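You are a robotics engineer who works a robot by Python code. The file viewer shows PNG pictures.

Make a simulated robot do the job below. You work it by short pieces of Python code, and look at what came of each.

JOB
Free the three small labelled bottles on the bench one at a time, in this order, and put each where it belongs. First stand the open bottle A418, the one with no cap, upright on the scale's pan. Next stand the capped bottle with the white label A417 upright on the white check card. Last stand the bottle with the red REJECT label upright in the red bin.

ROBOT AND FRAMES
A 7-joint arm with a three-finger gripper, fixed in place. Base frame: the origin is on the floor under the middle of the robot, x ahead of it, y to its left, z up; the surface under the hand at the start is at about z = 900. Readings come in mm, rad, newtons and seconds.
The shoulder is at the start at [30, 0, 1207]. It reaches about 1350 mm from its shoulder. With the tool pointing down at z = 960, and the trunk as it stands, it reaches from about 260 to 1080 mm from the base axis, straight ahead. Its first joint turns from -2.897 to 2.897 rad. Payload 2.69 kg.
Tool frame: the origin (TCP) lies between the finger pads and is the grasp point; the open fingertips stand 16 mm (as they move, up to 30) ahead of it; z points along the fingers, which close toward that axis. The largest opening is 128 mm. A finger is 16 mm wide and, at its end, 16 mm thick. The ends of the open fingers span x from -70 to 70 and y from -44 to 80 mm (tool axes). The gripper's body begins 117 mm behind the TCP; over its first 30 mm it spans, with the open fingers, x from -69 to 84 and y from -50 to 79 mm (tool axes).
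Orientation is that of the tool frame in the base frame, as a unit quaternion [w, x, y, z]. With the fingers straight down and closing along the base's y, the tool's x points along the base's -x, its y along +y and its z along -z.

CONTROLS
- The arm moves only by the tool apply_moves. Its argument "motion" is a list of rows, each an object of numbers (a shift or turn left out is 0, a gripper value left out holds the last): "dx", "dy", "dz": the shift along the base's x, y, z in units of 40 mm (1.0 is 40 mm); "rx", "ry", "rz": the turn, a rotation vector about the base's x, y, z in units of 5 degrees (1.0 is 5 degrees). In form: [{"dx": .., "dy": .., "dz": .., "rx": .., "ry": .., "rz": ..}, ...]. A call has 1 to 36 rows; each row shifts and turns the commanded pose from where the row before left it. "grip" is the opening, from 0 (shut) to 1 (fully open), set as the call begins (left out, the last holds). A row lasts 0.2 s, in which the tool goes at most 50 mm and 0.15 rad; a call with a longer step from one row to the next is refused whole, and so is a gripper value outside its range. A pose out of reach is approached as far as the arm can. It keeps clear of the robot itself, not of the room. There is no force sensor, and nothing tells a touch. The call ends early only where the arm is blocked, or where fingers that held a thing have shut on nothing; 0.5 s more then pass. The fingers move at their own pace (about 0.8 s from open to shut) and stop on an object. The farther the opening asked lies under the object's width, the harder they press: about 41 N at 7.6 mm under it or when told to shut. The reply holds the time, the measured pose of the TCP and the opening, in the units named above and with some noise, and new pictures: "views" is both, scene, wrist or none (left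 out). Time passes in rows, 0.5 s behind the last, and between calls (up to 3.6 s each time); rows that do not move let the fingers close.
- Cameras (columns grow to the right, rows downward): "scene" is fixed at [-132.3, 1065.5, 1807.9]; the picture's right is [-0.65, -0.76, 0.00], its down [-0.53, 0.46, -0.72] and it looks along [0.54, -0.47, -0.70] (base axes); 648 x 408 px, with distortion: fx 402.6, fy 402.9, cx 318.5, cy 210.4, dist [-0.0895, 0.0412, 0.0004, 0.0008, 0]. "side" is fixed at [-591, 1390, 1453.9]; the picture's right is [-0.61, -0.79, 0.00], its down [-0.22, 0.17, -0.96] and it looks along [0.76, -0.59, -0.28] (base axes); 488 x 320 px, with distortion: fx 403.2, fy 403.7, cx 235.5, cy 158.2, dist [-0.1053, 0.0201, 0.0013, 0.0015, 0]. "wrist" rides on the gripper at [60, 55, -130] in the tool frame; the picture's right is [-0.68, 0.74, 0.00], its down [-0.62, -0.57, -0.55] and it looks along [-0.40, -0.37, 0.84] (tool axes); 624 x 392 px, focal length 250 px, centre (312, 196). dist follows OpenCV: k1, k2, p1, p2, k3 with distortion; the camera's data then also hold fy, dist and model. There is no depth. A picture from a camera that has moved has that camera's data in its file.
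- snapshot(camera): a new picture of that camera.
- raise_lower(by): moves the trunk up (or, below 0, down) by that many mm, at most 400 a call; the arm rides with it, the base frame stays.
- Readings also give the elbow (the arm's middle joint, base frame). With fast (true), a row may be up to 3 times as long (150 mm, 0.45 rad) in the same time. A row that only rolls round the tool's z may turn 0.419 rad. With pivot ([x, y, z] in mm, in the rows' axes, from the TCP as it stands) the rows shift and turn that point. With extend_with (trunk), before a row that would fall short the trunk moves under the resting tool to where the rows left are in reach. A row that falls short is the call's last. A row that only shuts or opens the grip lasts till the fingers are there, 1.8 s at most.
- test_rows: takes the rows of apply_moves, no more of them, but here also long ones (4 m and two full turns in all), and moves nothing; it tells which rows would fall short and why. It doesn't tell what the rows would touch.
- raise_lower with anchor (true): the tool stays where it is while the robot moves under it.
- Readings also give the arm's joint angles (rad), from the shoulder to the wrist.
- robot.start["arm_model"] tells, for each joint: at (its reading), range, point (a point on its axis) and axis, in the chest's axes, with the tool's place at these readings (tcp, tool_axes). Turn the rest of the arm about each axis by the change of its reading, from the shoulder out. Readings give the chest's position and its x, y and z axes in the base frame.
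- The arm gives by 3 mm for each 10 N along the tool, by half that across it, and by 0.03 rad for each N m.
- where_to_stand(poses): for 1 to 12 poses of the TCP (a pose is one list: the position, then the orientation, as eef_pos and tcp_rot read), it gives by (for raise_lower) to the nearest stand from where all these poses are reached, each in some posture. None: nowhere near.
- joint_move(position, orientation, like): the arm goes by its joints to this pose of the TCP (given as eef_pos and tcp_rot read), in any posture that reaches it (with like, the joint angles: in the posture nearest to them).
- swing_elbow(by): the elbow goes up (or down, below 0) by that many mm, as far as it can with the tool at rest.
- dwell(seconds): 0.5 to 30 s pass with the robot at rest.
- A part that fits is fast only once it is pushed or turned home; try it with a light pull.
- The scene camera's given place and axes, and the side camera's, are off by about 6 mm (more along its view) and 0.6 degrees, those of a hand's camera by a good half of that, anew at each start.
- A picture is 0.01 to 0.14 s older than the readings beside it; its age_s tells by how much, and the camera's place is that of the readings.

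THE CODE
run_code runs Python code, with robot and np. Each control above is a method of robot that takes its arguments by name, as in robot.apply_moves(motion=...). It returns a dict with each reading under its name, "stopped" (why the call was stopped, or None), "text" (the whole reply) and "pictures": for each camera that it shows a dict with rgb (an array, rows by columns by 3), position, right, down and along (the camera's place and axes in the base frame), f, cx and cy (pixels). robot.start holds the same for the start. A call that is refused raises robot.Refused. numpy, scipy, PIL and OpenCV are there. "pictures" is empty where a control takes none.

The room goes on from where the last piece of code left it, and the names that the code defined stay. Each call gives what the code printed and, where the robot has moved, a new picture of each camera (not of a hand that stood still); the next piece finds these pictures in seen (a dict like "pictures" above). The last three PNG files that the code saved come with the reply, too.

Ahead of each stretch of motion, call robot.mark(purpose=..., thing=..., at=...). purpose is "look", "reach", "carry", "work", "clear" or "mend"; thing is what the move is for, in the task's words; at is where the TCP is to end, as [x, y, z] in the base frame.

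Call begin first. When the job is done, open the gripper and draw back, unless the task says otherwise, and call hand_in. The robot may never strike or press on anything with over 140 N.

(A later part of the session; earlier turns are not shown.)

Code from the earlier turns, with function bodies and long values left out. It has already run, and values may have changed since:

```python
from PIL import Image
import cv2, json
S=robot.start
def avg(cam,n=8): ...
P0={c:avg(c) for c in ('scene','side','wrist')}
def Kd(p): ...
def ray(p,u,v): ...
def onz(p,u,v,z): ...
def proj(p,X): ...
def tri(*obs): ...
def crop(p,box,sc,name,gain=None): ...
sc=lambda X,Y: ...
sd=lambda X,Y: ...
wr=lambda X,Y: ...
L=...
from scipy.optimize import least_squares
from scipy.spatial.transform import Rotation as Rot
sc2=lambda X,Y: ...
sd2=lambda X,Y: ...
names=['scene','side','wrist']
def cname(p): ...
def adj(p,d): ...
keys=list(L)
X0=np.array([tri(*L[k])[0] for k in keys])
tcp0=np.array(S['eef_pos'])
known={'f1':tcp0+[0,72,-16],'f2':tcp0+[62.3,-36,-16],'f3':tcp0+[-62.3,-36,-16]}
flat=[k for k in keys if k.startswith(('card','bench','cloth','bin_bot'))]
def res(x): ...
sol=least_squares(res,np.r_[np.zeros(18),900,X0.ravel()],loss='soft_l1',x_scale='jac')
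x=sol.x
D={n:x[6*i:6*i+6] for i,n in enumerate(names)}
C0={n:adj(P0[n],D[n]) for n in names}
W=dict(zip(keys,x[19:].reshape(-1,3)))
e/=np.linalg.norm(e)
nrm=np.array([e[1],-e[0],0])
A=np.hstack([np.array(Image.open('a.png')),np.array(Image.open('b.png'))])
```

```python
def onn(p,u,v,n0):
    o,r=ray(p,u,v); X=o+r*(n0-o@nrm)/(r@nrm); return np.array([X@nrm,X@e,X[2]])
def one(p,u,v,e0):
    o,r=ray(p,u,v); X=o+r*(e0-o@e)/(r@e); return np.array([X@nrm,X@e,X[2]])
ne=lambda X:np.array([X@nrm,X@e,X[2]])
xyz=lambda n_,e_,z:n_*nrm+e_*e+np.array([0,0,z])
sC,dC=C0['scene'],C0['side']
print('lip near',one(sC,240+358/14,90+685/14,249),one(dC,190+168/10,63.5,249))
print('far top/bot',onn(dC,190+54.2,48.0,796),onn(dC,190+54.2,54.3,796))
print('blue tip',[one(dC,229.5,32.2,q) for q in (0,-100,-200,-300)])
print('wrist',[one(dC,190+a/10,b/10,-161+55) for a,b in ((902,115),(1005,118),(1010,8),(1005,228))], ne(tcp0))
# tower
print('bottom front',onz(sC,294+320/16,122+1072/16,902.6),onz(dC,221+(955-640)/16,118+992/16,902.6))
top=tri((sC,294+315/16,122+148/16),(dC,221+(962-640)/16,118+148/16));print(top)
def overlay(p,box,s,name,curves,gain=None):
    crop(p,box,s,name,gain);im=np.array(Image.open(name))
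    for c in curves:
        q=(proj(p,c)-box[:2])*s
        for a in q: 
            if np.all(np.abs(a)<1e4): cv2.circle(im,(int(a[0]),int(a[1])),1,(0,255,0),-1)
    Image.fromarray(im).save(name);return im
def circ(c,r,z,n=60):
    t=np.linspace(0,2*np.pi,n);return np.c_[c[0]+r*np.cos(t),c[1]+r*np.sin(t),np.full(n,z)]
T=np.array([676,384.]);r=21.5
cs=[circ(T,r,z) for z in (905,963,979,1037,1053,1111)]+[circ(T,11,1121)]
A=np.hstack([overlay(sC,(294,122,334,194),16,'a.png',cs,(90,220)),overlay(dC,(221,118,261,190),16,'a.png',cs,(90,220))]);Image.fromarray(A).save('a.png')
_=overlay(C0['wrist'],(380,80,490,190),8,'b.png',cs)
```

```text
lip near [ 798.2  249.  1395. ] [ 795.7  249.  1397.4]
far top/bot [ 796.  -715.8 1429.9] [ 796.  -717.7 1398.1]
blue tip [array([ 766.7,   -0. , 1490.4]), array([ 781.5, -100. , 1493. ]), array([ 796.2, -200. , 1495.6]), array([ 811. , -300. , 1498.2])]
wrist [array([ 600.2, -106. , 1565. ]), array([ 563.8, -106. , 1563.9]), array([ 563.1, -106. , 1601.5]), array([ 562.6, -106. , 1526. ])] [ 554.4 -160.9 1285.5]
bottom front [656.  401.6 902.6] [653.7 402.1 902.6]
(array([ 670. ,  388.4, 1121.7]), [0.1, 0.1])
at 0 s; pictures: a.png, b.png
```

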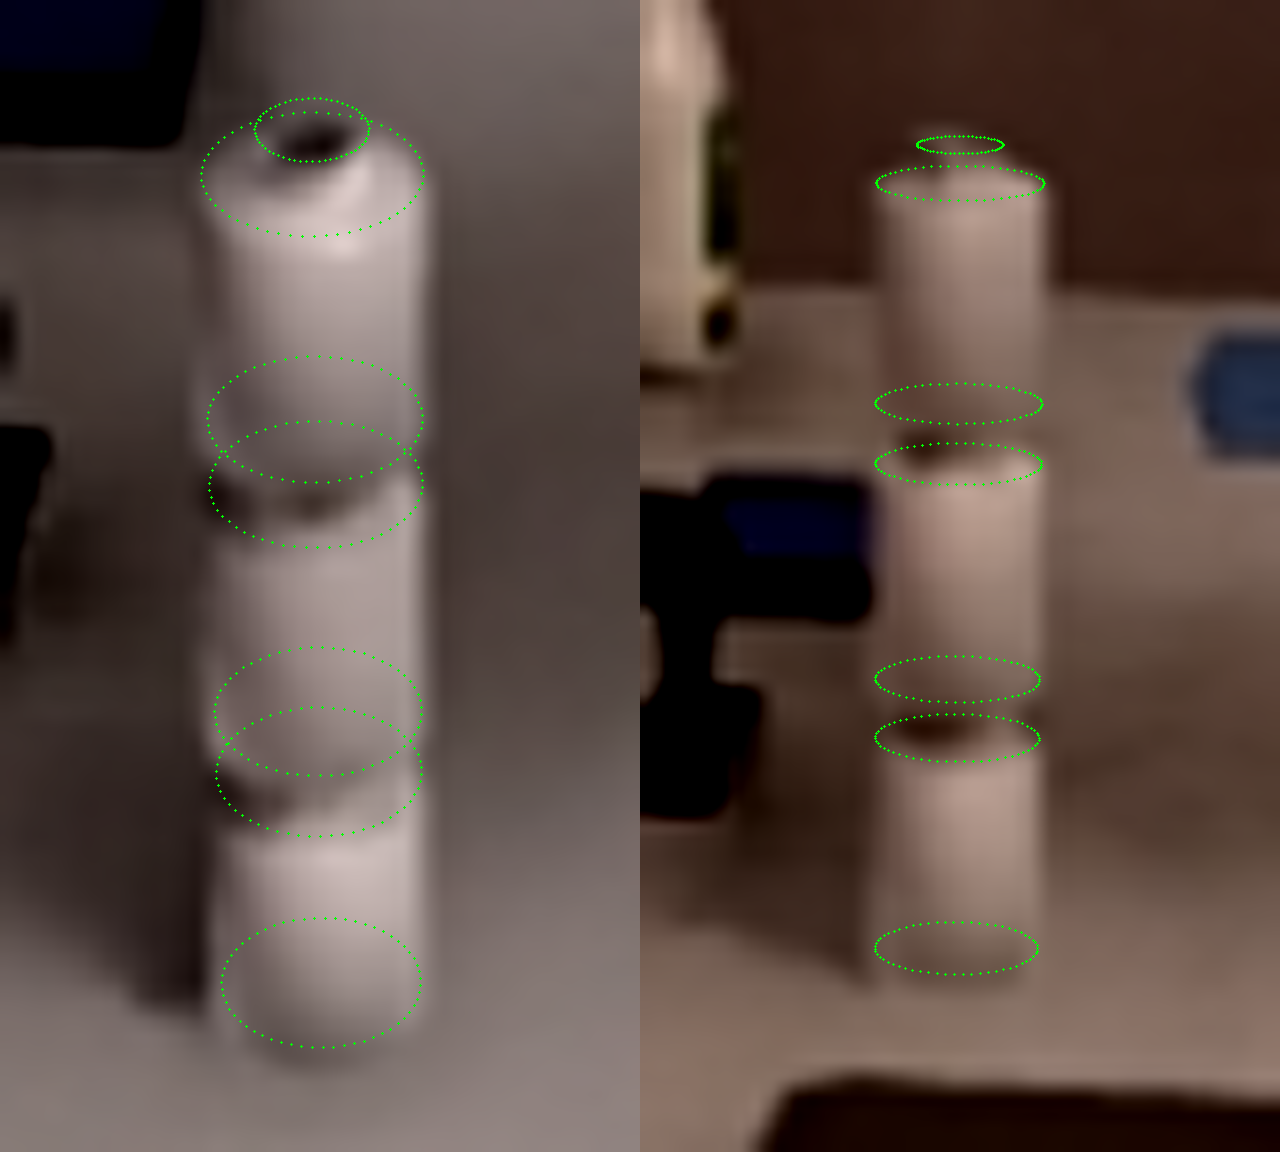

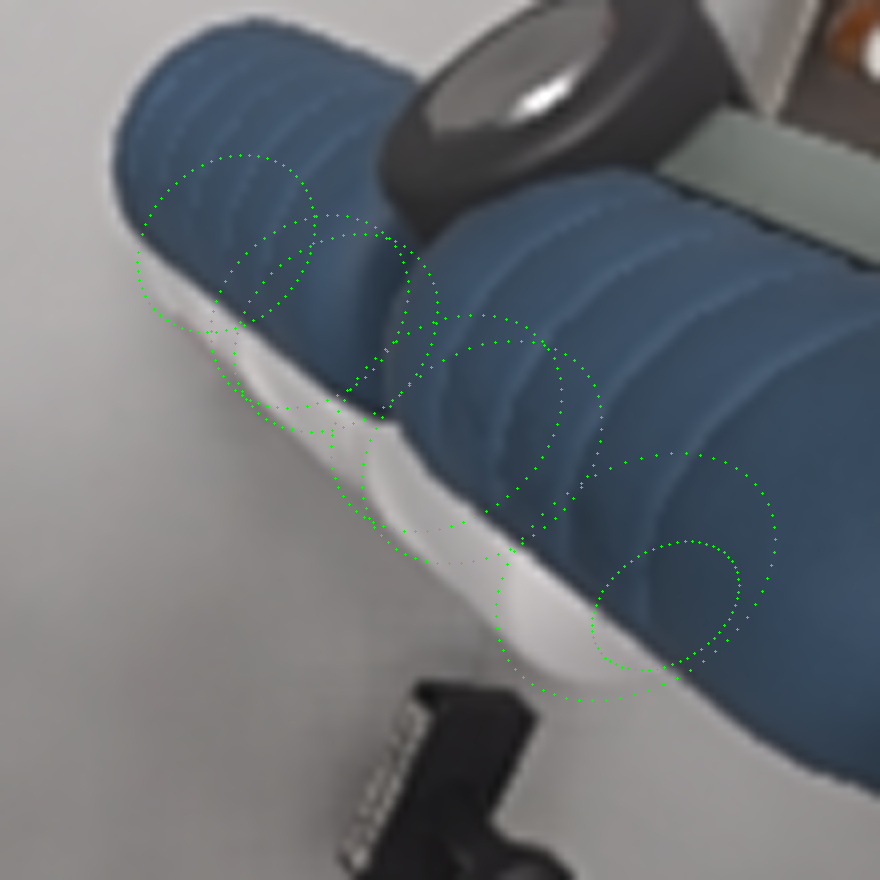

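```python
from scipy.spatial.transform import Slerp
from scipy.interpolate import BSpline
def q2R(q): return Rot.from_quat([q[1],q[2],q[3],q[0]])
def R2q(R): q=R.as_quat(); return [q[3],q[0],q[1],q[2]]
Rdown=q2R([0,0,1,0])
def ori(yaw=0,tilt=0,az=45):
    # tilt>0: wrist leans back, away from azimuth az
    a=np.radians(az);ax=np.array([np.sin(a),-np.cos(a),0])
    return Rot.from_rotvec(ax*np.radians(tilt))*Rot.from_euler('z',yaw,degrees=True)*Rdown
print(ori(0,2.5).apply([0,0,-280]))
R0=q2R(S['tcp_rot']);w=P0['wrist']
def wcam(pos,R):
    q=dict(w);M=R*R0.inv()
    q['position']=np.array(pos)+R.apply([60,55,-130])
    for k in ('right','down','along'): q[k]=M.apply(w[k])
    return q
T=np.array([672,388.]);r=23
cs=[circ(T,r,z) for z in (905,963,979,1037,1053,1109)]+[circ(T,11,1121)]
u30=np.array([np.cos(np.radians(32)),np.sin(np.radians(32))])
ims=[]
for d,z in ((70,1150),(55,1130),(45,1115),(0,1087)):
    ims.append(overlay(wcam(np.r_[T-d*u30,z],ori(0,2.5)),(200,50,560,330),2,'a.png',cs))
Image.fromarray(np.vstack([np.hstack(ims[:2]),np.hstack(ims[2:])])).save('a.png')
print(R0.inv().apply(w['position']-tcp0))
s_=robot.snapshot(camera='wrist');print(s_.keys(),s_['text'])
```

```text
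[ -8.6  -8.6 279.7]
[  58.1   54.9 -128.5]
dict_keys(['stopped', 'text', 'taken', 'pictures']) taken
at 0 s; pictures: a.png
```

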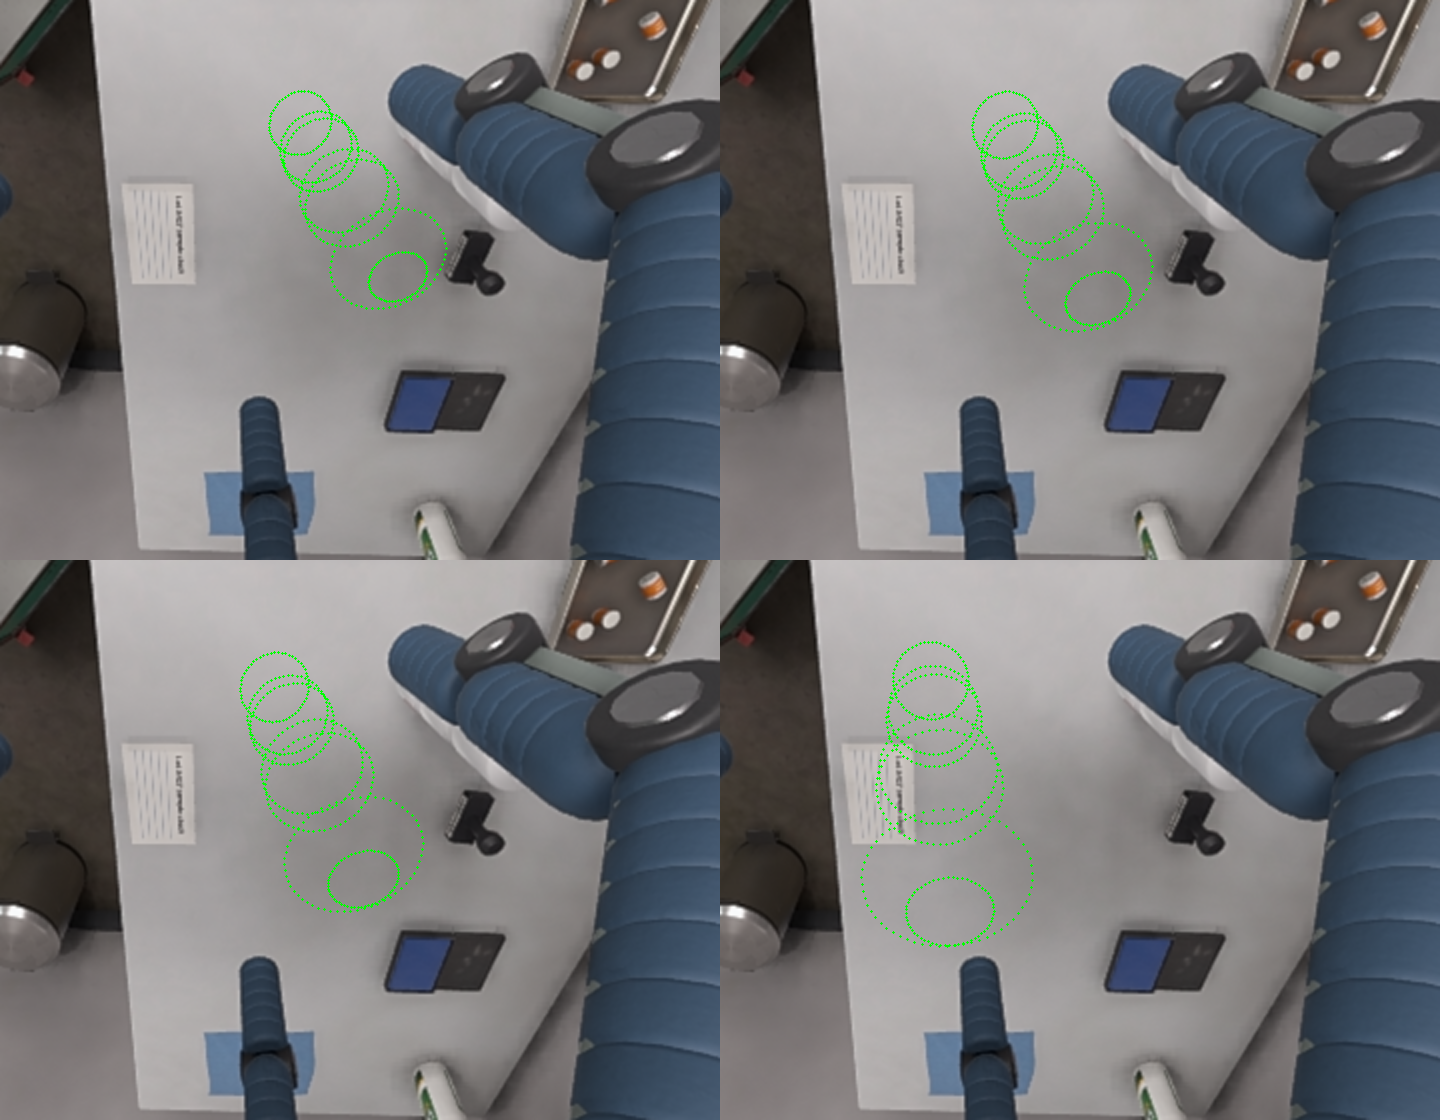

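```python
cmd={'p':tcp0.copy(),'R':R0}
def path(pts,rad=40):
    pts=[np.array(p,float) for p in pts];out=[pts[0]]
    rads=rad if hasattr(rad,'__len__') else [rad]*len(pts)
    for i in range(1,len(pts)-1):
        a,b,c=pts[i-1:i+2];la,lc=np.linalg.norm(a-b),np.linalg.norm(c-b)
        ra=min(rads[i-1],la*(0.7 if i==1 else 0.5));rc=min(rads[i-1],lc*(0.7 if i==len(pts)-2 else 0.5))
        A=b+(a-b)/la*ra;Cc=b+(c-b)/lc*rc
        for t in np.linspace(0,1,15): out.append((1-t)**2*A+2*t*(1-t)*b+t*t*Cc)
    out.append(pts[-1]);return np.array(out)
def plan(pts,R=None,v=180,rad=40,n=None,rwin=(0,1),start=None):
    st=start or cmd
    Pp=path([st['p']]+list(pts),rad);s=np.r_[0,np.cumsum(np.linalg.norm(np.diff(Pp,axis=0),axis=1))]
    R=st['R'] if R is None else R;rv=(R*st['R'].inv()).as_rotvec()
    if n is None: n=int(min(36,max(3,np.ceil(1.5*s[-1]/v/0.2),np.ceil(2.2*np.linalg.norm(rv)/0.14/(rwin[1]-rwin[0])))))
    t=np.linspace(0,1,n+1);f=3*t**2-2*t**3
    pos=np.array([np.interp(f*s[-1],s,Pp[:,k]) for k in range(3)]).T
    g=np.clip((t-rwin[0])/(rwin[1]-rwin[0]),0,1);g=3*g**2-2*g**3
    rows=[]
    for i in range(n):
        d=(pos[i+1]-pos[i])/40;a=np.degrees(rv*(g[i+1]-g[i]))/5
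        rows.append(dict(zip(('dx','dy','dz','rx','ry','rz'),map(float,np.r_[d,a]))))
    return rows,pos,R
def go(pts,R=None,grip=None,**k):
    global last
    rows,pos,R=plan(pts,R,**k)
    kw={} if grip is None else {'grip':grip}
    last=robot.apply_moves(motion=rows,**kw)
    cmd['p']=pos[-1];cmd['R']=R
    if last['stopped']: cmd['p']=np.array(last['eef_pos']);cmd['R']=q2R(last['tcp_rot'])
    print(last['text'],'\nstopped:',last['stopped'],'cmd',cmd['p'],'rows',len(rows))
    return last
pre=np.r_[T-70*u30,1125]
print(robot.test_rows(motion=plan([pre],ori(0,2.5))[0])['text'])
robot.mark(purpose='reach',thing='open bottle A418',at=[672,388,1087])
go([pre],ori(0,2.5))
W1=avg('wrist',10)
crop(W1,(300,70,480,250),6,'a.png')
_=overlay(W1,(300,70,480,250),6,'b.png',cs)
```

```text
every row is in reach
clock: 2.3
eef_pos: [612.1, 350.5, 1123.8]
tcp_rot: [0.016, 0.0, 1.0, 0.013]
opening: 128.2
joint angles: [-0.539, 0.091, 0.576, 1.538, 0.009, 0.894, 0.536]
elbow: [229.2, 119.9, 1666.8]
joints allow a turn about the tool's z of: [2.443, -3.491]
trunk travel left (down, up): [-154.0, 196.0]
chest position: [-0.6, -1.0, 1207.0]
chest axes: [[1.0, -0.0002, 0.0002], [0.0002, 1.0, 0.0001], [-0.0002, -0.0001, 1.0]] 
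stopped: None cmd [ 612.6  350.9 1125. ] rows 9
at 2 s; pictures: scene, wrist, side, a.png, b.png
```

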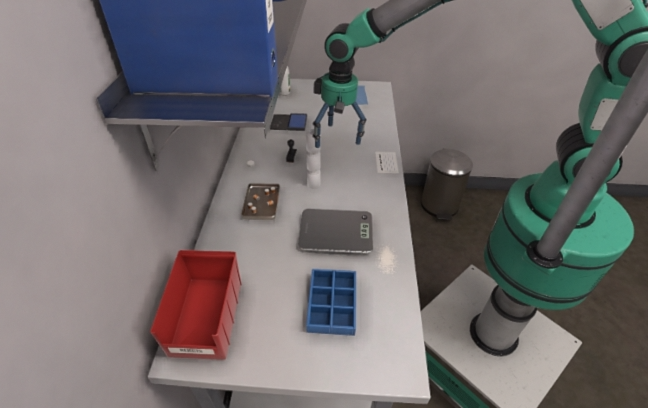

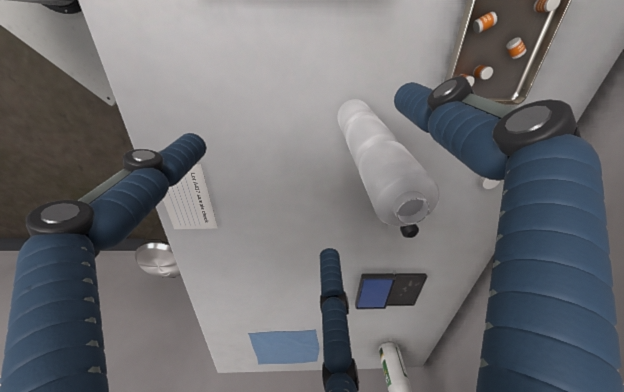

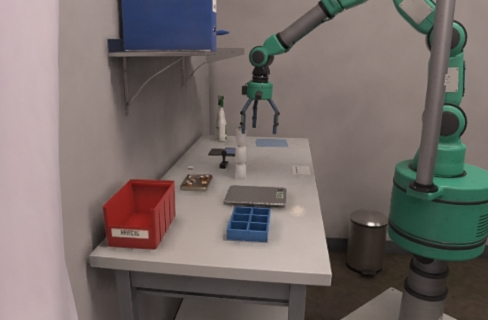

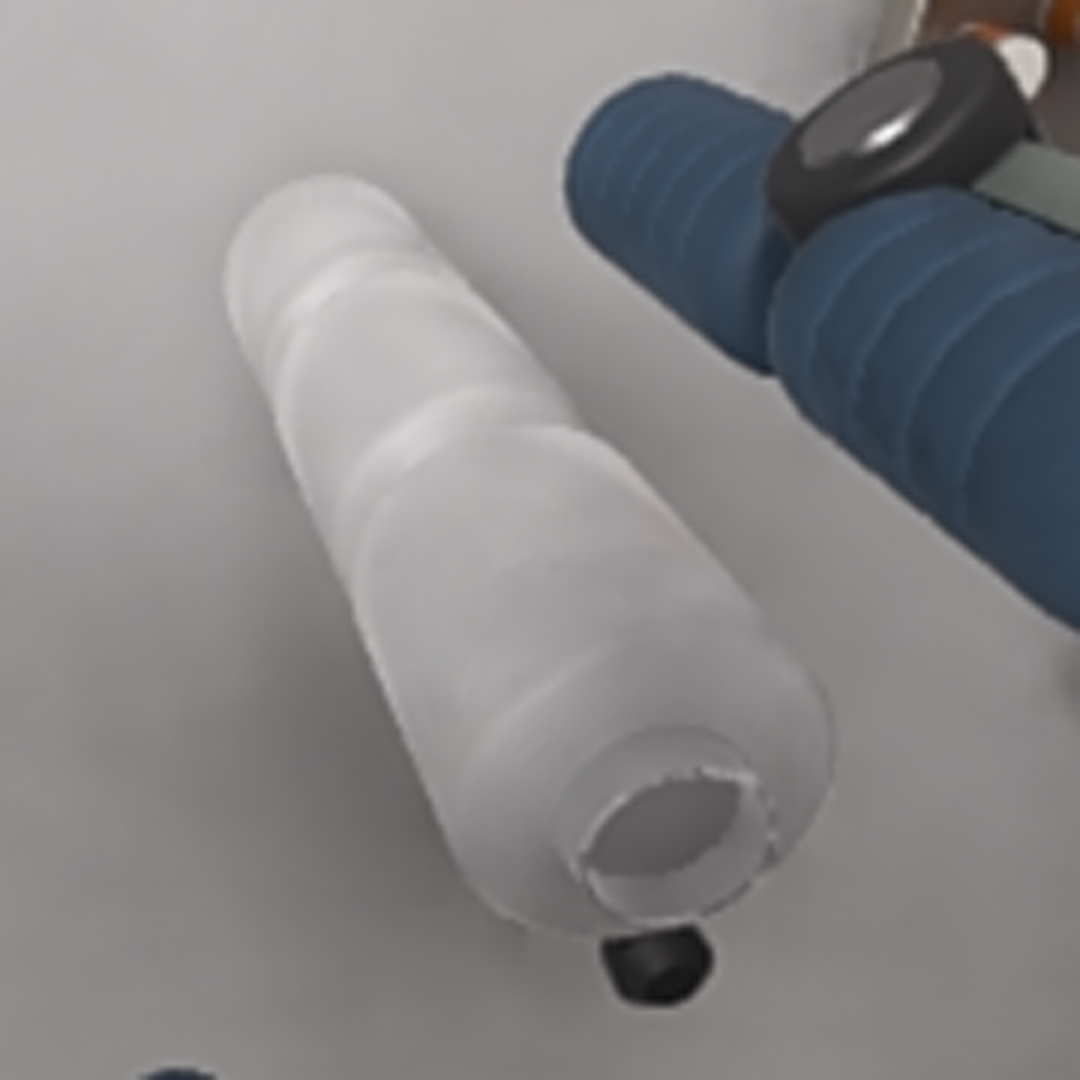

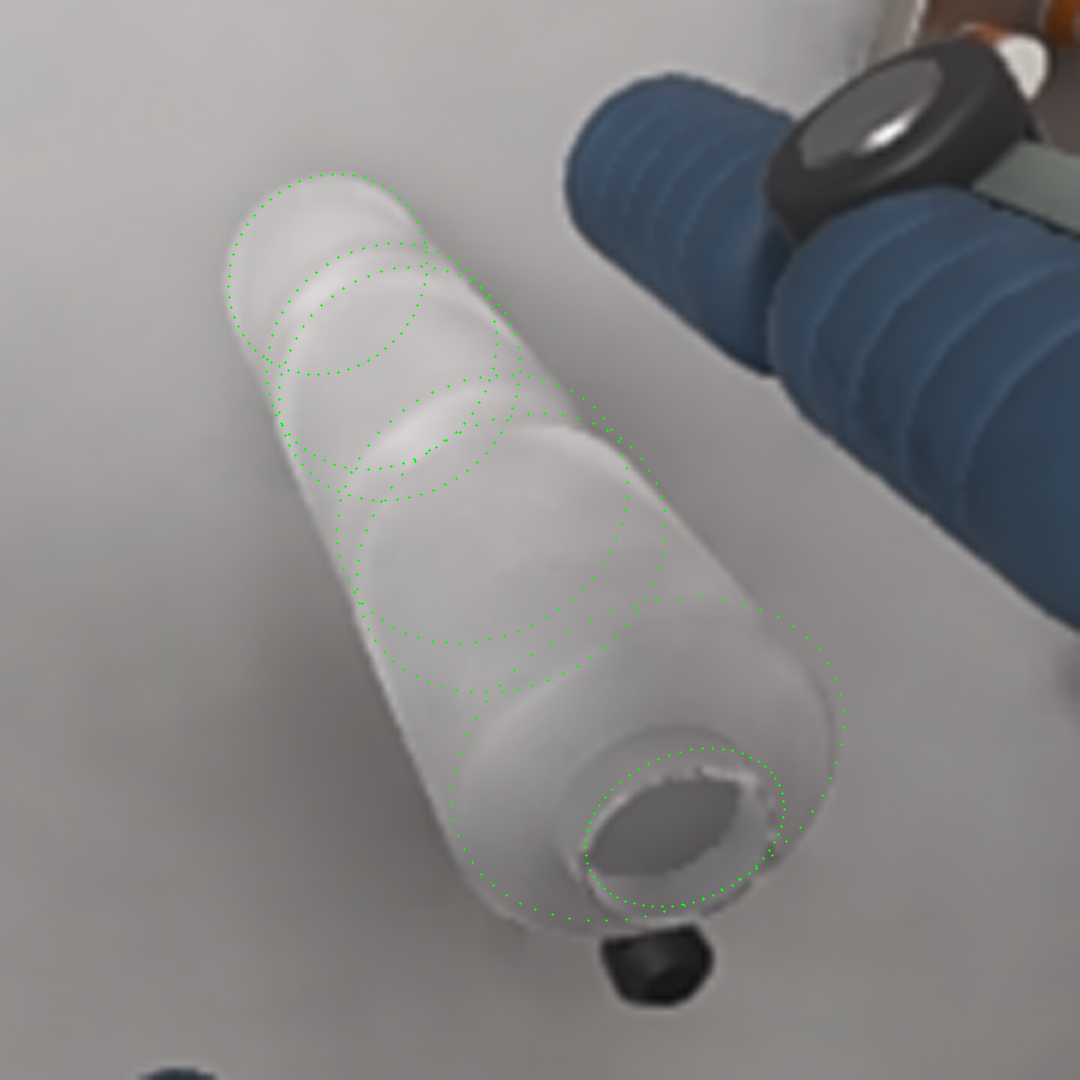

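```python
def toolcam(p,pos,R):
    q=dict(p);q['position']=R.inv().apply(p['position']-np.array(pos))
    for k in ('right','down','along'): q[k]=R.inv().apply(p[k])
    return q
TC=toolcam(P0['wrist'],tcp0,R0);TC['rgb']=W1['rgb']
fc=[]
for a in (90,-30,210):
    c=72*np.array([np.cos(np.radians(a)),np.sin(np.radians(a))])
    fc+=[circ(c,8,z,40) for z in (16,0,-12)]
A=[overlay(TC,b,8,'a.png',fc) for b in ((385,70,455,140),(145,120,215,190),(298,238,368,308))]
Image.fromarray(np.hstack(A)).save('a.png')
crop(W1,(150,130,450,392),5,'b.png')
crop(P0['wrist'],(385,100,445,160),16,'c.png',(110,210))
```

```text
at 2 s; pictures: a.png, b.png, c.png
```

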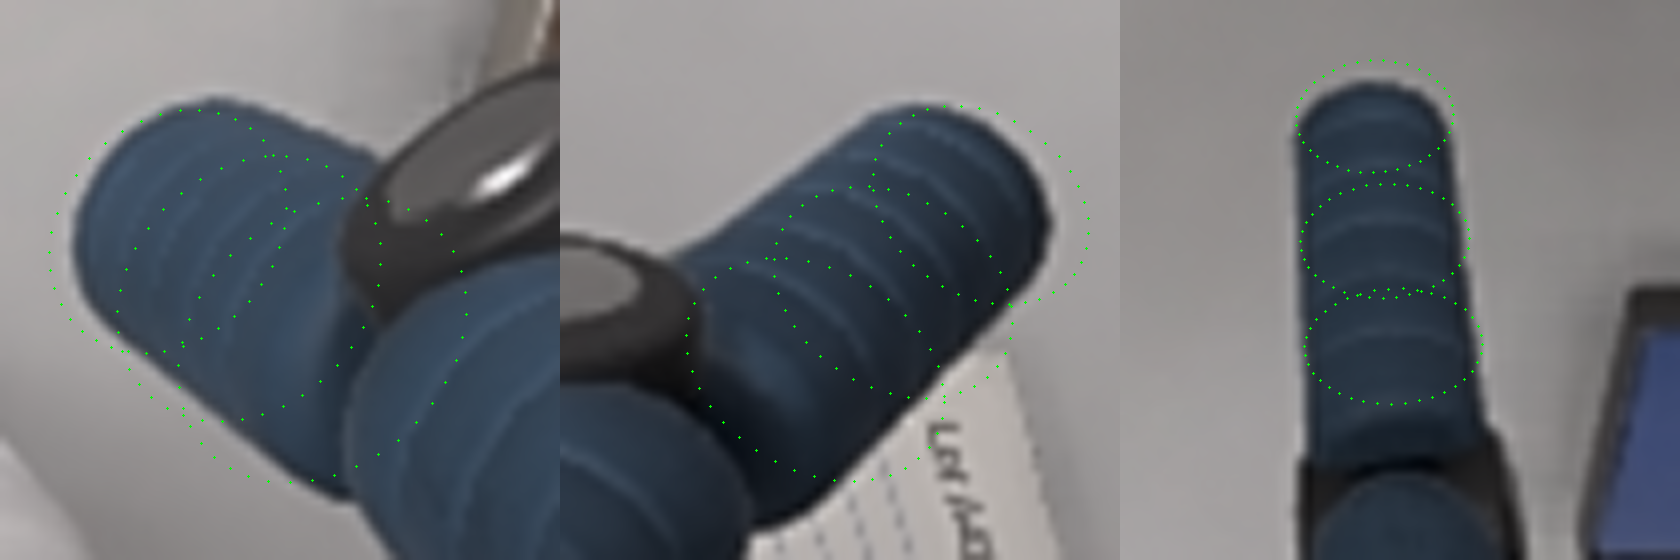

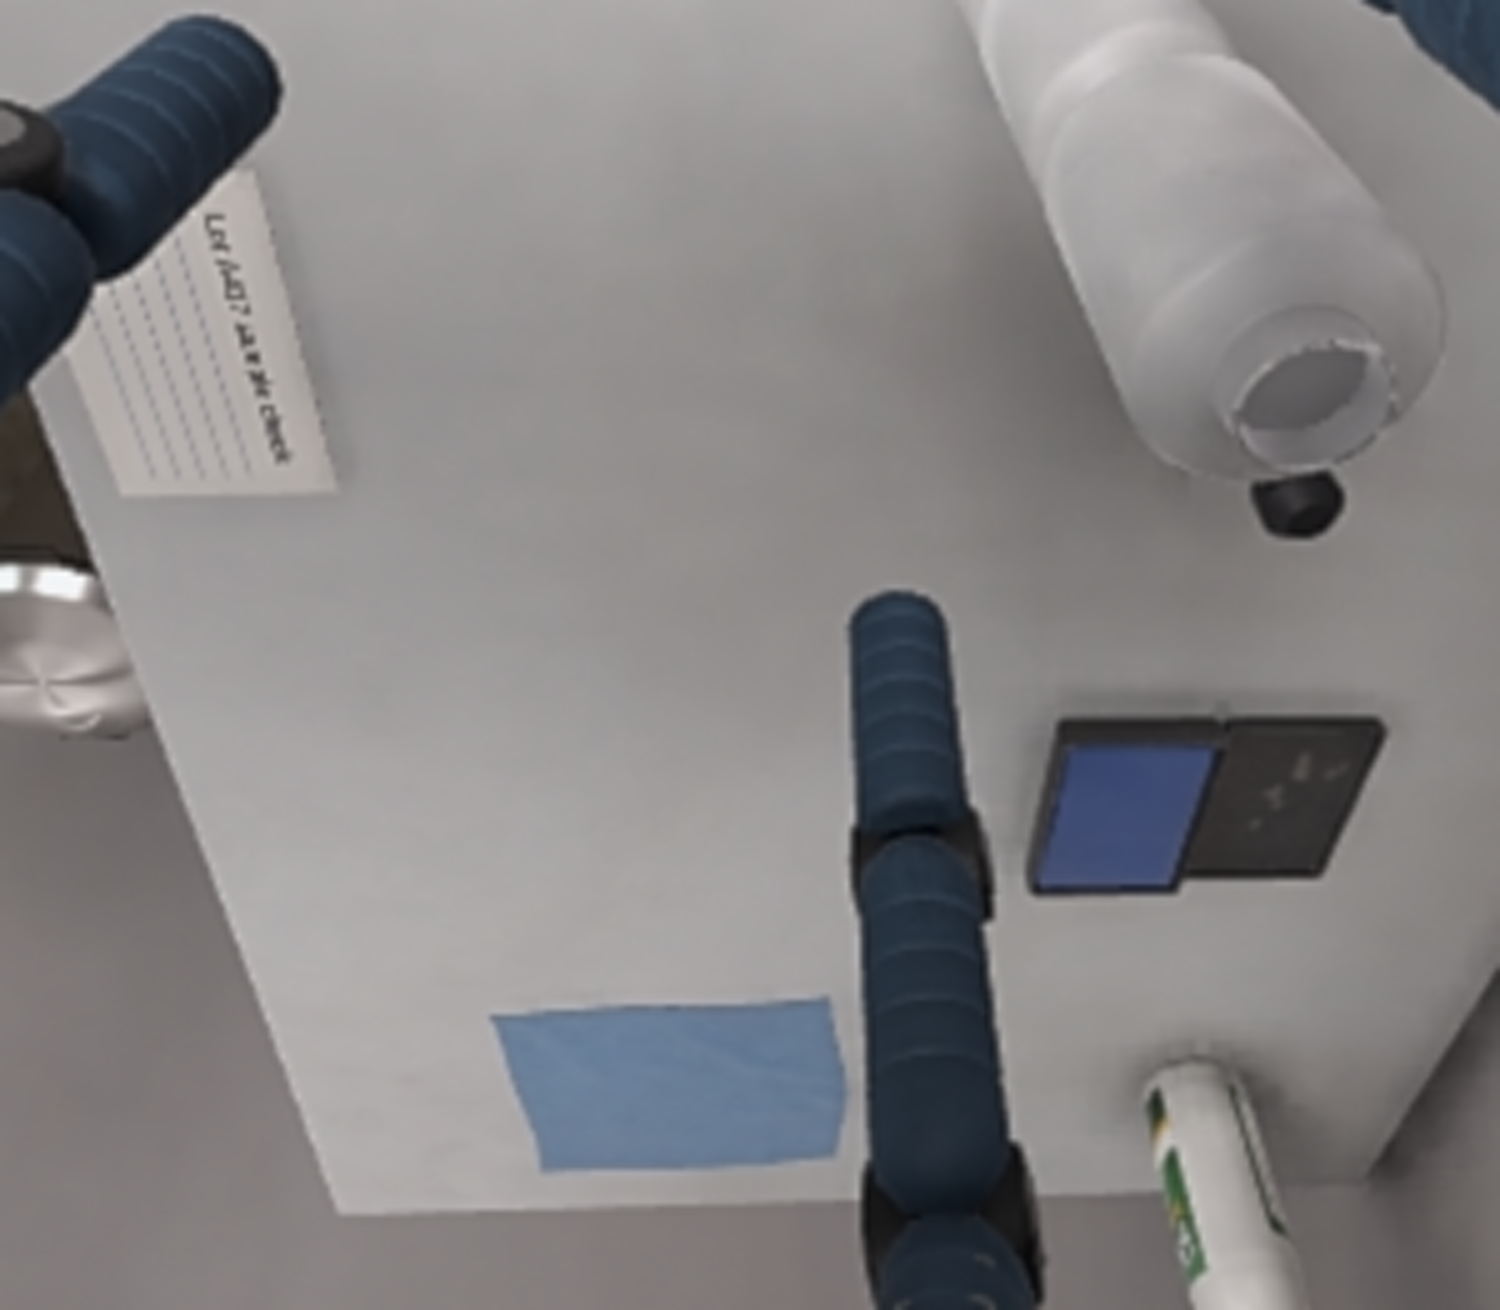

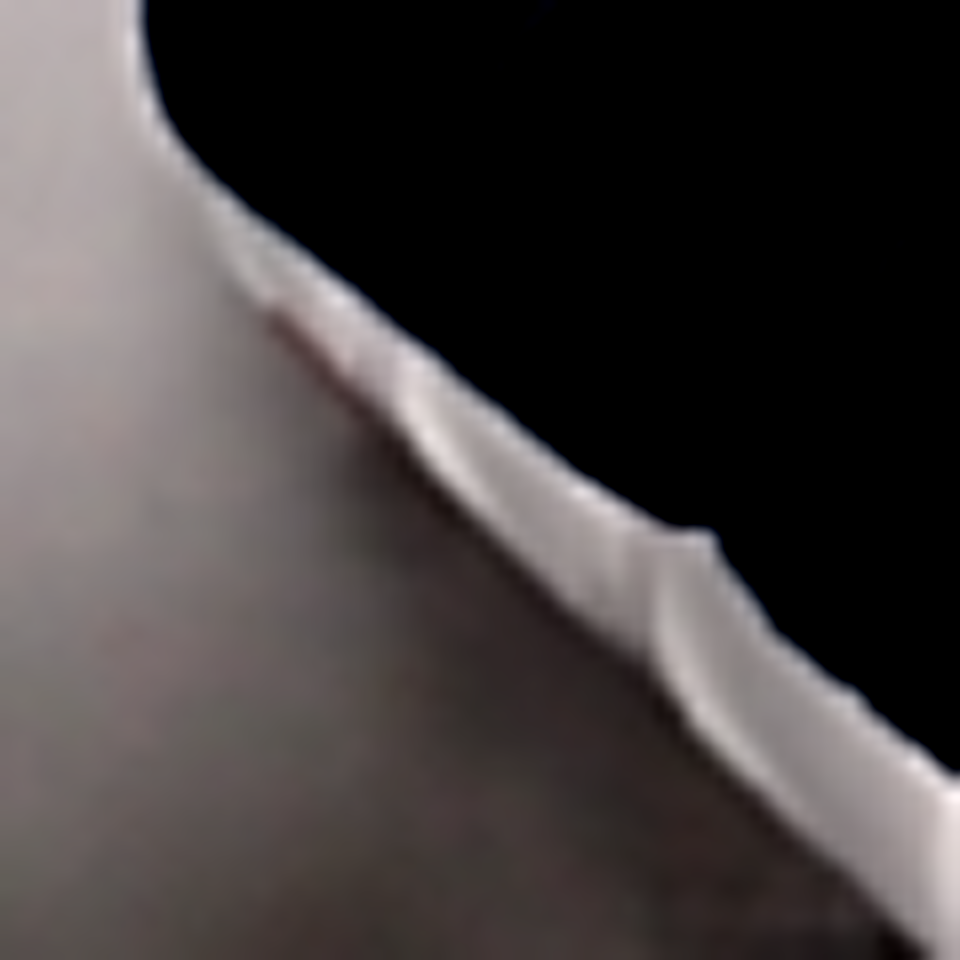

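```python
from scipy.ndimage import map_coordinates, gaussian_filter1d
def edge_refine(p,a,b,n=6,half=2.5,ch=0):
    a,b=np.array(a,float),np.array(b,float);d=(b-a)/np.linalg.norm(b-a);nn=np.array([-d[1],d[0]]);out=[]
    img=np.asarray(p['rgb'],float);img=img[...,ch] if ch is not None else img.mean(2)
    for t in np.linspace(0,1,n):
        c=a+t*(b-a);s=np.linspace(-half,half,51)
        v=np.mean([map_coordinates(img,[c[1]+s*nn[1]+k*d[1]-.5,c[0]+s*nn[0]+k*d[0]-.5],order=3) for k in (-1,0,1)],0)
        g=np.abs(gaussian_filter1d(v,3,order=1));out.append(c+s[np.argmax(g)]*nn)
    return out
FE=[]
for ang,(x0,y0,off),segs in ((90,(385,70,0),[((290,118),(350,146)),((140,360),(290,470))]),(-30,(145,120,560),[((850,122),(720,232)),((990,322),(850,462))]),(210,(298,238,1120),[((1293,150),(1307,420)),((1452,150),(1482,400))])):
    for a,b in segs:
        f=lambda q:(x0+(q[0]-off)/8,y0+q[1]/8)
        FE+=[(ang,q) for q in edge_refine(P0['wrist'] if ang==90 and a[0]==290 else W1,f(a),f(b),3)]
def wadj(p,d):
    # d in camera axes
    M=np.array([p['right'],p['down'],p['along']]).T
    return adj(p,np.r_[M@d[:3],M@d[3:]])
w1=lambda X,Y:(W1,150+X/5,130+Y/5)
for k,o in {'card_far_in':w1(337,491),'card_far_out':w1(121,495),'card_near_in':w1(252,170),'bench_far_out':w1(338,1215),'cloth_near_in':w1(829,997),'cloth_far_in':w1(837,1156),'pad_near_in':w1(1385,720)}.items():
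    L[k].append(o)
L['tower_top']=[(P0['scene'],294+315/16,122+145/16),(P0['side'],221+(962-640)/16,118+145/16),(W1,300+676/6,70+845/6)]
keys=list(L)
def camx(p,x):
    if p is P0['scene']: return adj(p,x[:6])
    if p is P0['side']: return adj(p,x[6:12])
    return wadj(p,x[12:18])
def linedist(o,r,c):
    return abs(r[0]*(c[1]-o[1])-r[1]*(c[0]-o[0]))/np.hypot(r[0],r[1])
def res(x):
    zb=x[18];X=x[20:].reshape(-1,3);r=[];cc={}
    for i,n in enumerate(names):
        s=0.55 if n=='wrist' else 1
        r+=list(x[6*i:6*i+3]/(5*s))+list(x[6*i+3:6*i+6]/(0.008*s))
    for k,Xk in zip(keys,X):
        for p,u,v in L[k]:
            if id(p) not in cc: cc[id(p)]=camx(p,x)
            r+=list((proj(cc[id(p)],Xk)[0]-[u,v])/0.5)
        if k in known: r+=list((Xk-known[k])/1.5)
        if k in flat: r.append((Xk[2]-zb)/0.7)
    r.append((zb-900)/10)
    tc=wadj(TC,x[12:18])
    for ang,q in FE:
        r.append((linedist(*ray(tc,*q),72*np.array([np.cos(np.radians(ang)),np.sin(np.radians(ang))]))-x[19])/0.3)
    return np.array(r)
sol=least_squares(res,np.r_[x[:12],np.zeros(6),902,8,np.array([W[k] for k in keys]).ravel()],loss='soft_l1',x_scale='jac')
x2=sol.x;np.set_printoptions(precision=2);print(x2[:18].reshape(3,6)*[1,1,1,57.3,57.3,57.3],x2[18:20],sol.cost,res(x2)[-18:]*.3)
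W=dict(zip(keys,x2[20:].reshape(-1,3)))
for k in keys: print(k,W[k],ne(W[k])[:2].round())
fix=lambda p,n:adj(p,x2[:6]) if n=='scene' else adj(p,x2[6:12]) if n=='side' else wadj(p,x2[12:18])
T=W['tower_top'][:2];r=23
cs=[circ(T,r,z) for z in (905,963,979,1037,1053,1109)]+[circ(T,11,W['tower_top'][2])]
_=overlay(fix(W1,'wrist'),(300,70,480,250),6,'b.png',cs,(90,210))
```

```text
[[ 2.21  0.27  2.02  0.08  0.3  -0.15]
 [ 0.05 -3.87  0.64 -0.21  0.15  0.01]
 [ 0.71 -0.16  4.15 -0.01 -0.07 -0.17]] [903.1    7.69] 19.78808303328585 [-0.08  0.04  0.11  0.29  0.01 -0.27 -0.2  -0.01  0.11  0.19  0.01 -0.25
 -0.    0.12 -0.11  0.02 -0.04  0.03]
card_far_in [663.25  87.72 903.31] [ 532. -406.]
card_far_out [611.76  31.32 903.25] [ 456. -409.]
card_near_out [521.15 117.67 903.15] [ 452. -284.]
card_near_in [570.75 173.33 903.29] [ 527. -280.]
bench_far_out [1006.01 -390.22  902.93] [ 438. -986.]
bench_near_out [-44.27 660.25 902.88] [434. 499.]
bench_near_in [ 410.19 1114.16  902.85] [1077.  500.]
cloth_near_in [1043.3   -18.72  902.95] [ 726. -749.]
cloth_far_in [1177.27 -133.39  903.03] [ 740. -925.]
stamp_knob [843.19 347.68 968.78] [ 843. -348.]
pad_near_in [1051.11  297.14  903.33] [ 955. -531.]
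vial1 [730.76 515.98 920.54] [ 882. -150.]
vial2 [736.32 537.44 919.97] [ 901. -139.]
button [437.35 379.52 919.55] [578. -40.]
tower_top [ 671.78  385.78 1120.8 ] [ 748. -201.]
bin_far_in [ 594.37  904.85 1024.83] [1060.  222.]
bin_far_out [ 496.2   795.66 1025.17] [913. 214.]
bin_near_in [ 425.87 1059.2  1024.97] [1049.  450.]
bin_near_out [ 326.3   952.3  1025.92] [903. 445.]
bin_bot_out [330.58 952.19 903.25] [906. 442.]
bin_bot_in [ 423.78 1054.71  903.26] [1044.  449.]
f1 [ 506.25  349.03 1269.5 ] [ 605. -110.]
f2 [ 568.15  240.93 1269.45] [ 573. -230.]
f3 [ 443.76  240.68 1269.68] [ 484. -142.]
shelf_front_top [ 389.21  736.93 1429.21] [796. 248.]
shelf_back_top [ 599.34  945.9  1428.69] [1092.  248.]
shelf_lip_top [ 602.17  945.62 1466.55] [1094.  245.]
bracket_bot [ 675.83  871.69 1220.87] [1094.  141.]
bracket_j [ 676.44  864.78 1258.15] [1089.  136.]
binder [ 455.66  675.62 1431.46] [800. 157.]
at 2 s; pictures: b.png
```

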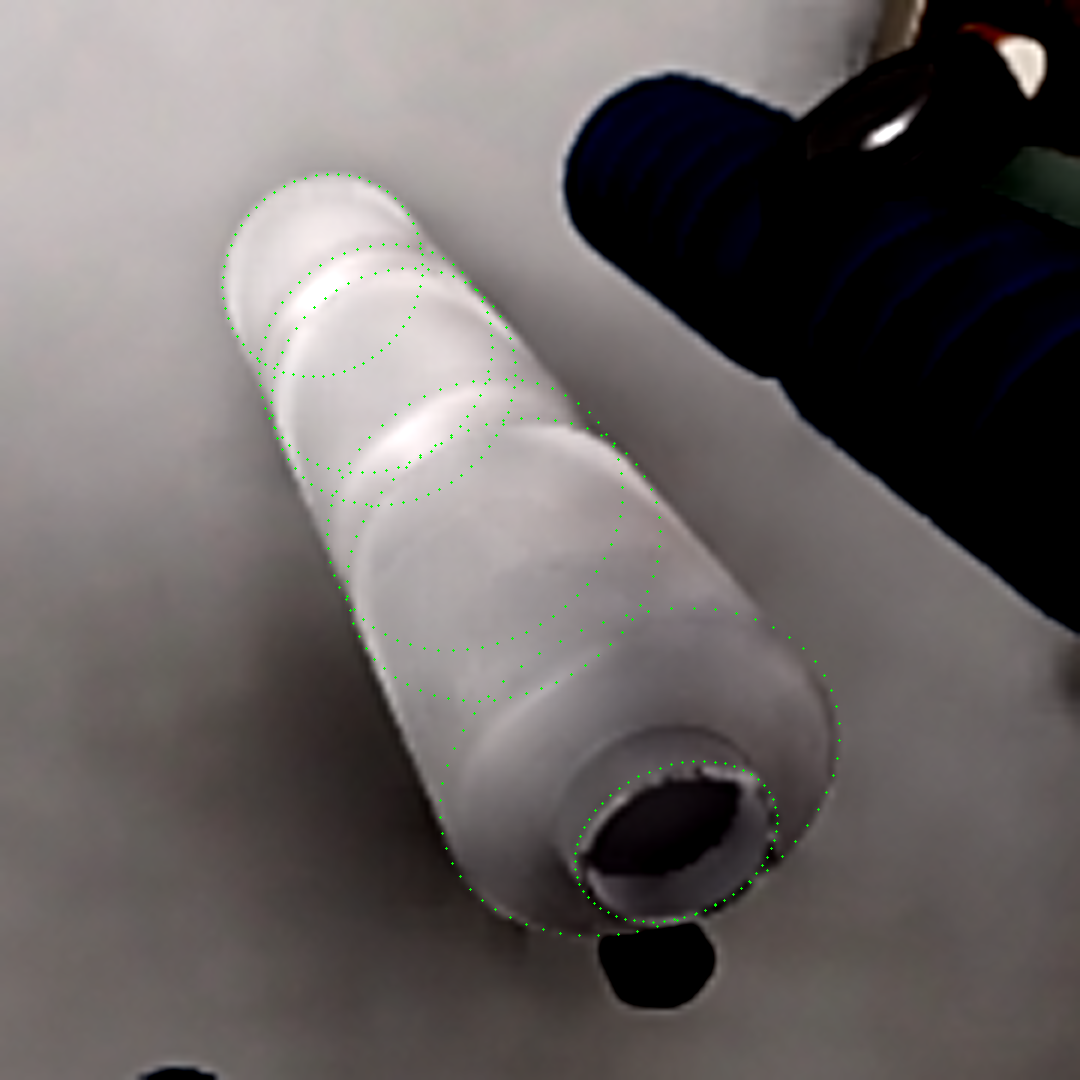

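```python
robot.mark(purpose='reach',thing='open bottle A418',at=[672,386,1087])
go([[672.4,386.3,1088]],grip=0.72,v=100)
W2=avg('wrist',10);w2=fix(W2,'wrist')
_=overlay(w2,(230,70,410,280),5,'a.png',cs)
crop(avg('side',6),(190,20,330,190),7,'b.png')
```

```text
clock: 4.0
eef_pos: [671.4, 385.9, 1088.8]
tcp_rot: [0.016, 0.0, 1.0, 0.013]
opening: 91.8
joint angles: [-0.539, 0.253, 0.555, 1.393, 0.009, 0.899, 0.536]
elbow: [286.3, 151.7, 1630.4]
joints allow a turn about the tool's z of: [2.443, -3.491]
trunk travel left (down, up): [-154.0, 196.0]
chest position: [-0.4, -1.0, 1207.0]
chest axes: [[1.0, -0.0002, 0.0001], [0.0002, 1.0, 0.0], [-0.0001, 0.0, 1.0]] 
stopped: None cmd [ 672.4  386.3 1088. ] rows 6
at 4 s; pictures: scene, wrist, side, a.png, b.png
```

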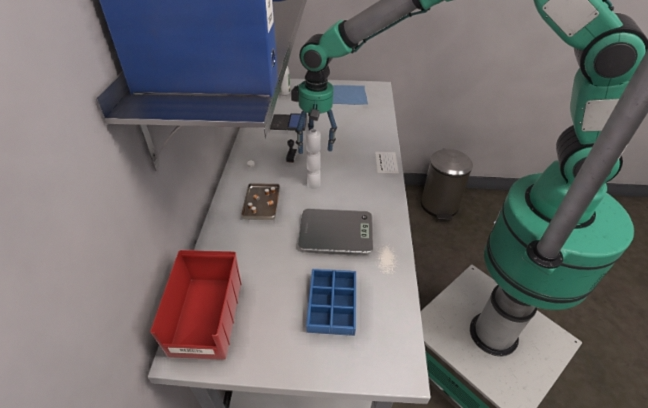

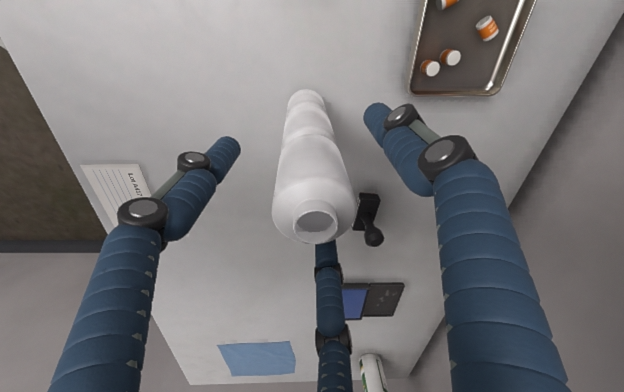

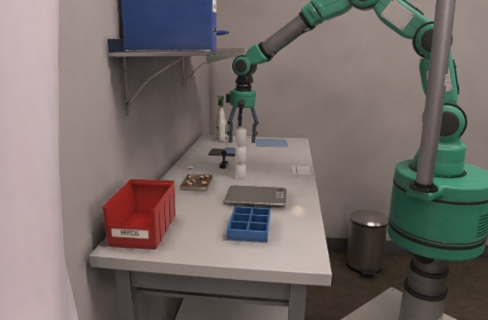

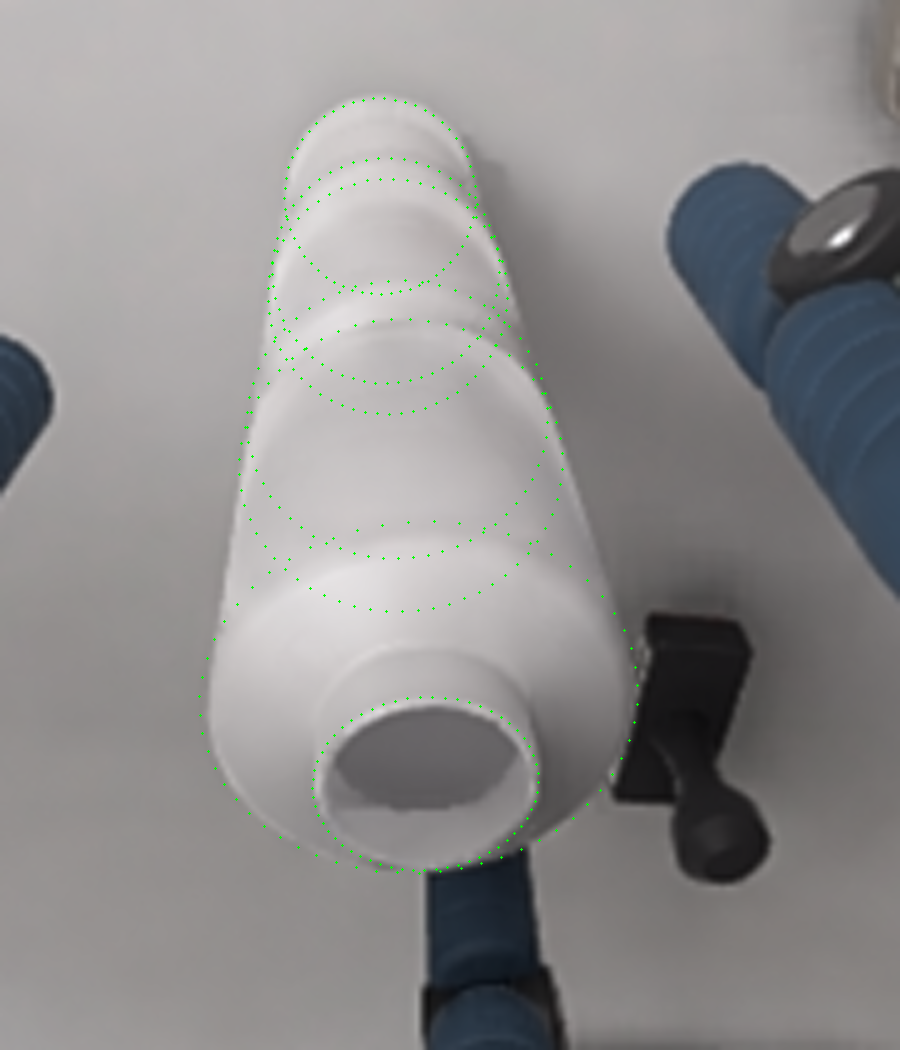

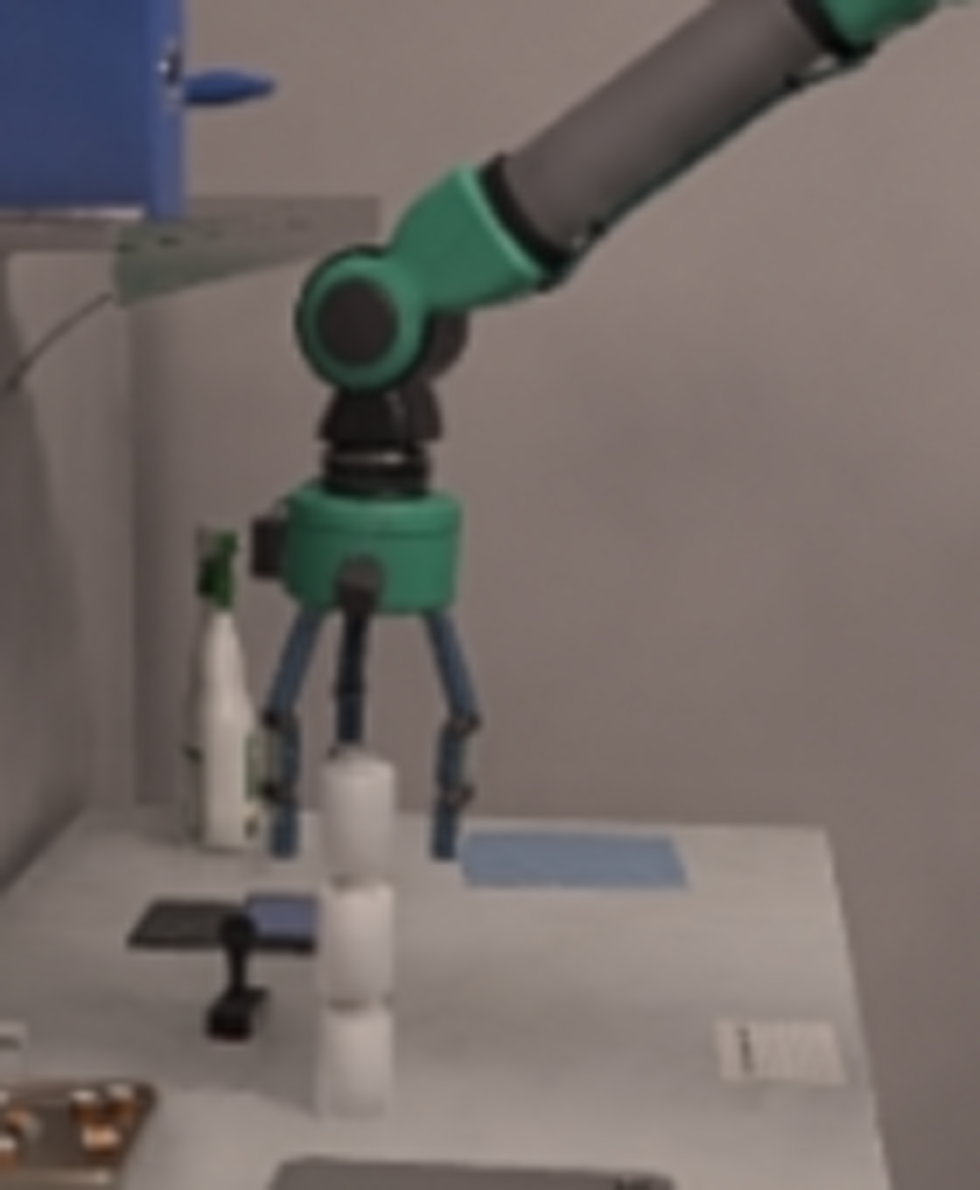

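```python
robot.mark(purpose='reach',thing='open bottle A418',at=[672,386,1088])
last=robot.apply_moves(motion=[{}],grip=0.30);print(last['text'])
W3=avg('wrist',6)
_=overlay(fix(W3,'wrist'),(230,70,410,280),5,'a.png',cs)
sC=fix(avg('scene',12),'scene');dC=fix(avg('side',12),'side')
crop(dC,(210,110,300,220),10,'b.png')
crop(sC,(285,195,385,265),12,'c.png')
```

```text
clock: 5.1
eef_pos: [671.8, 386.3, 1088.3]
tcp_rot: [0.015, 0.0, 1.0, 0.013]
opening: 42.6
joint angles: [-0.539, 0.253, 0.555, 1.393, 0.009, 0.899, 0.536]
elbow: [286.3, 151.7, 1630.4]
joints allow a turn about the tool's z of: [2.443, -3.491]
trunk travel left (down, up): [-154.0, 196.0]
chest position: [-0.3, -0.9, 1207.0]
chest axes: [[1.0, -0.0002, -0.0001], [0.0002, 1.0, -0.0001], [0.0001, 0.0001, 1.0]]
at 5 s; pictures: scene, wrist, side, a.png, b.png, c.png
```

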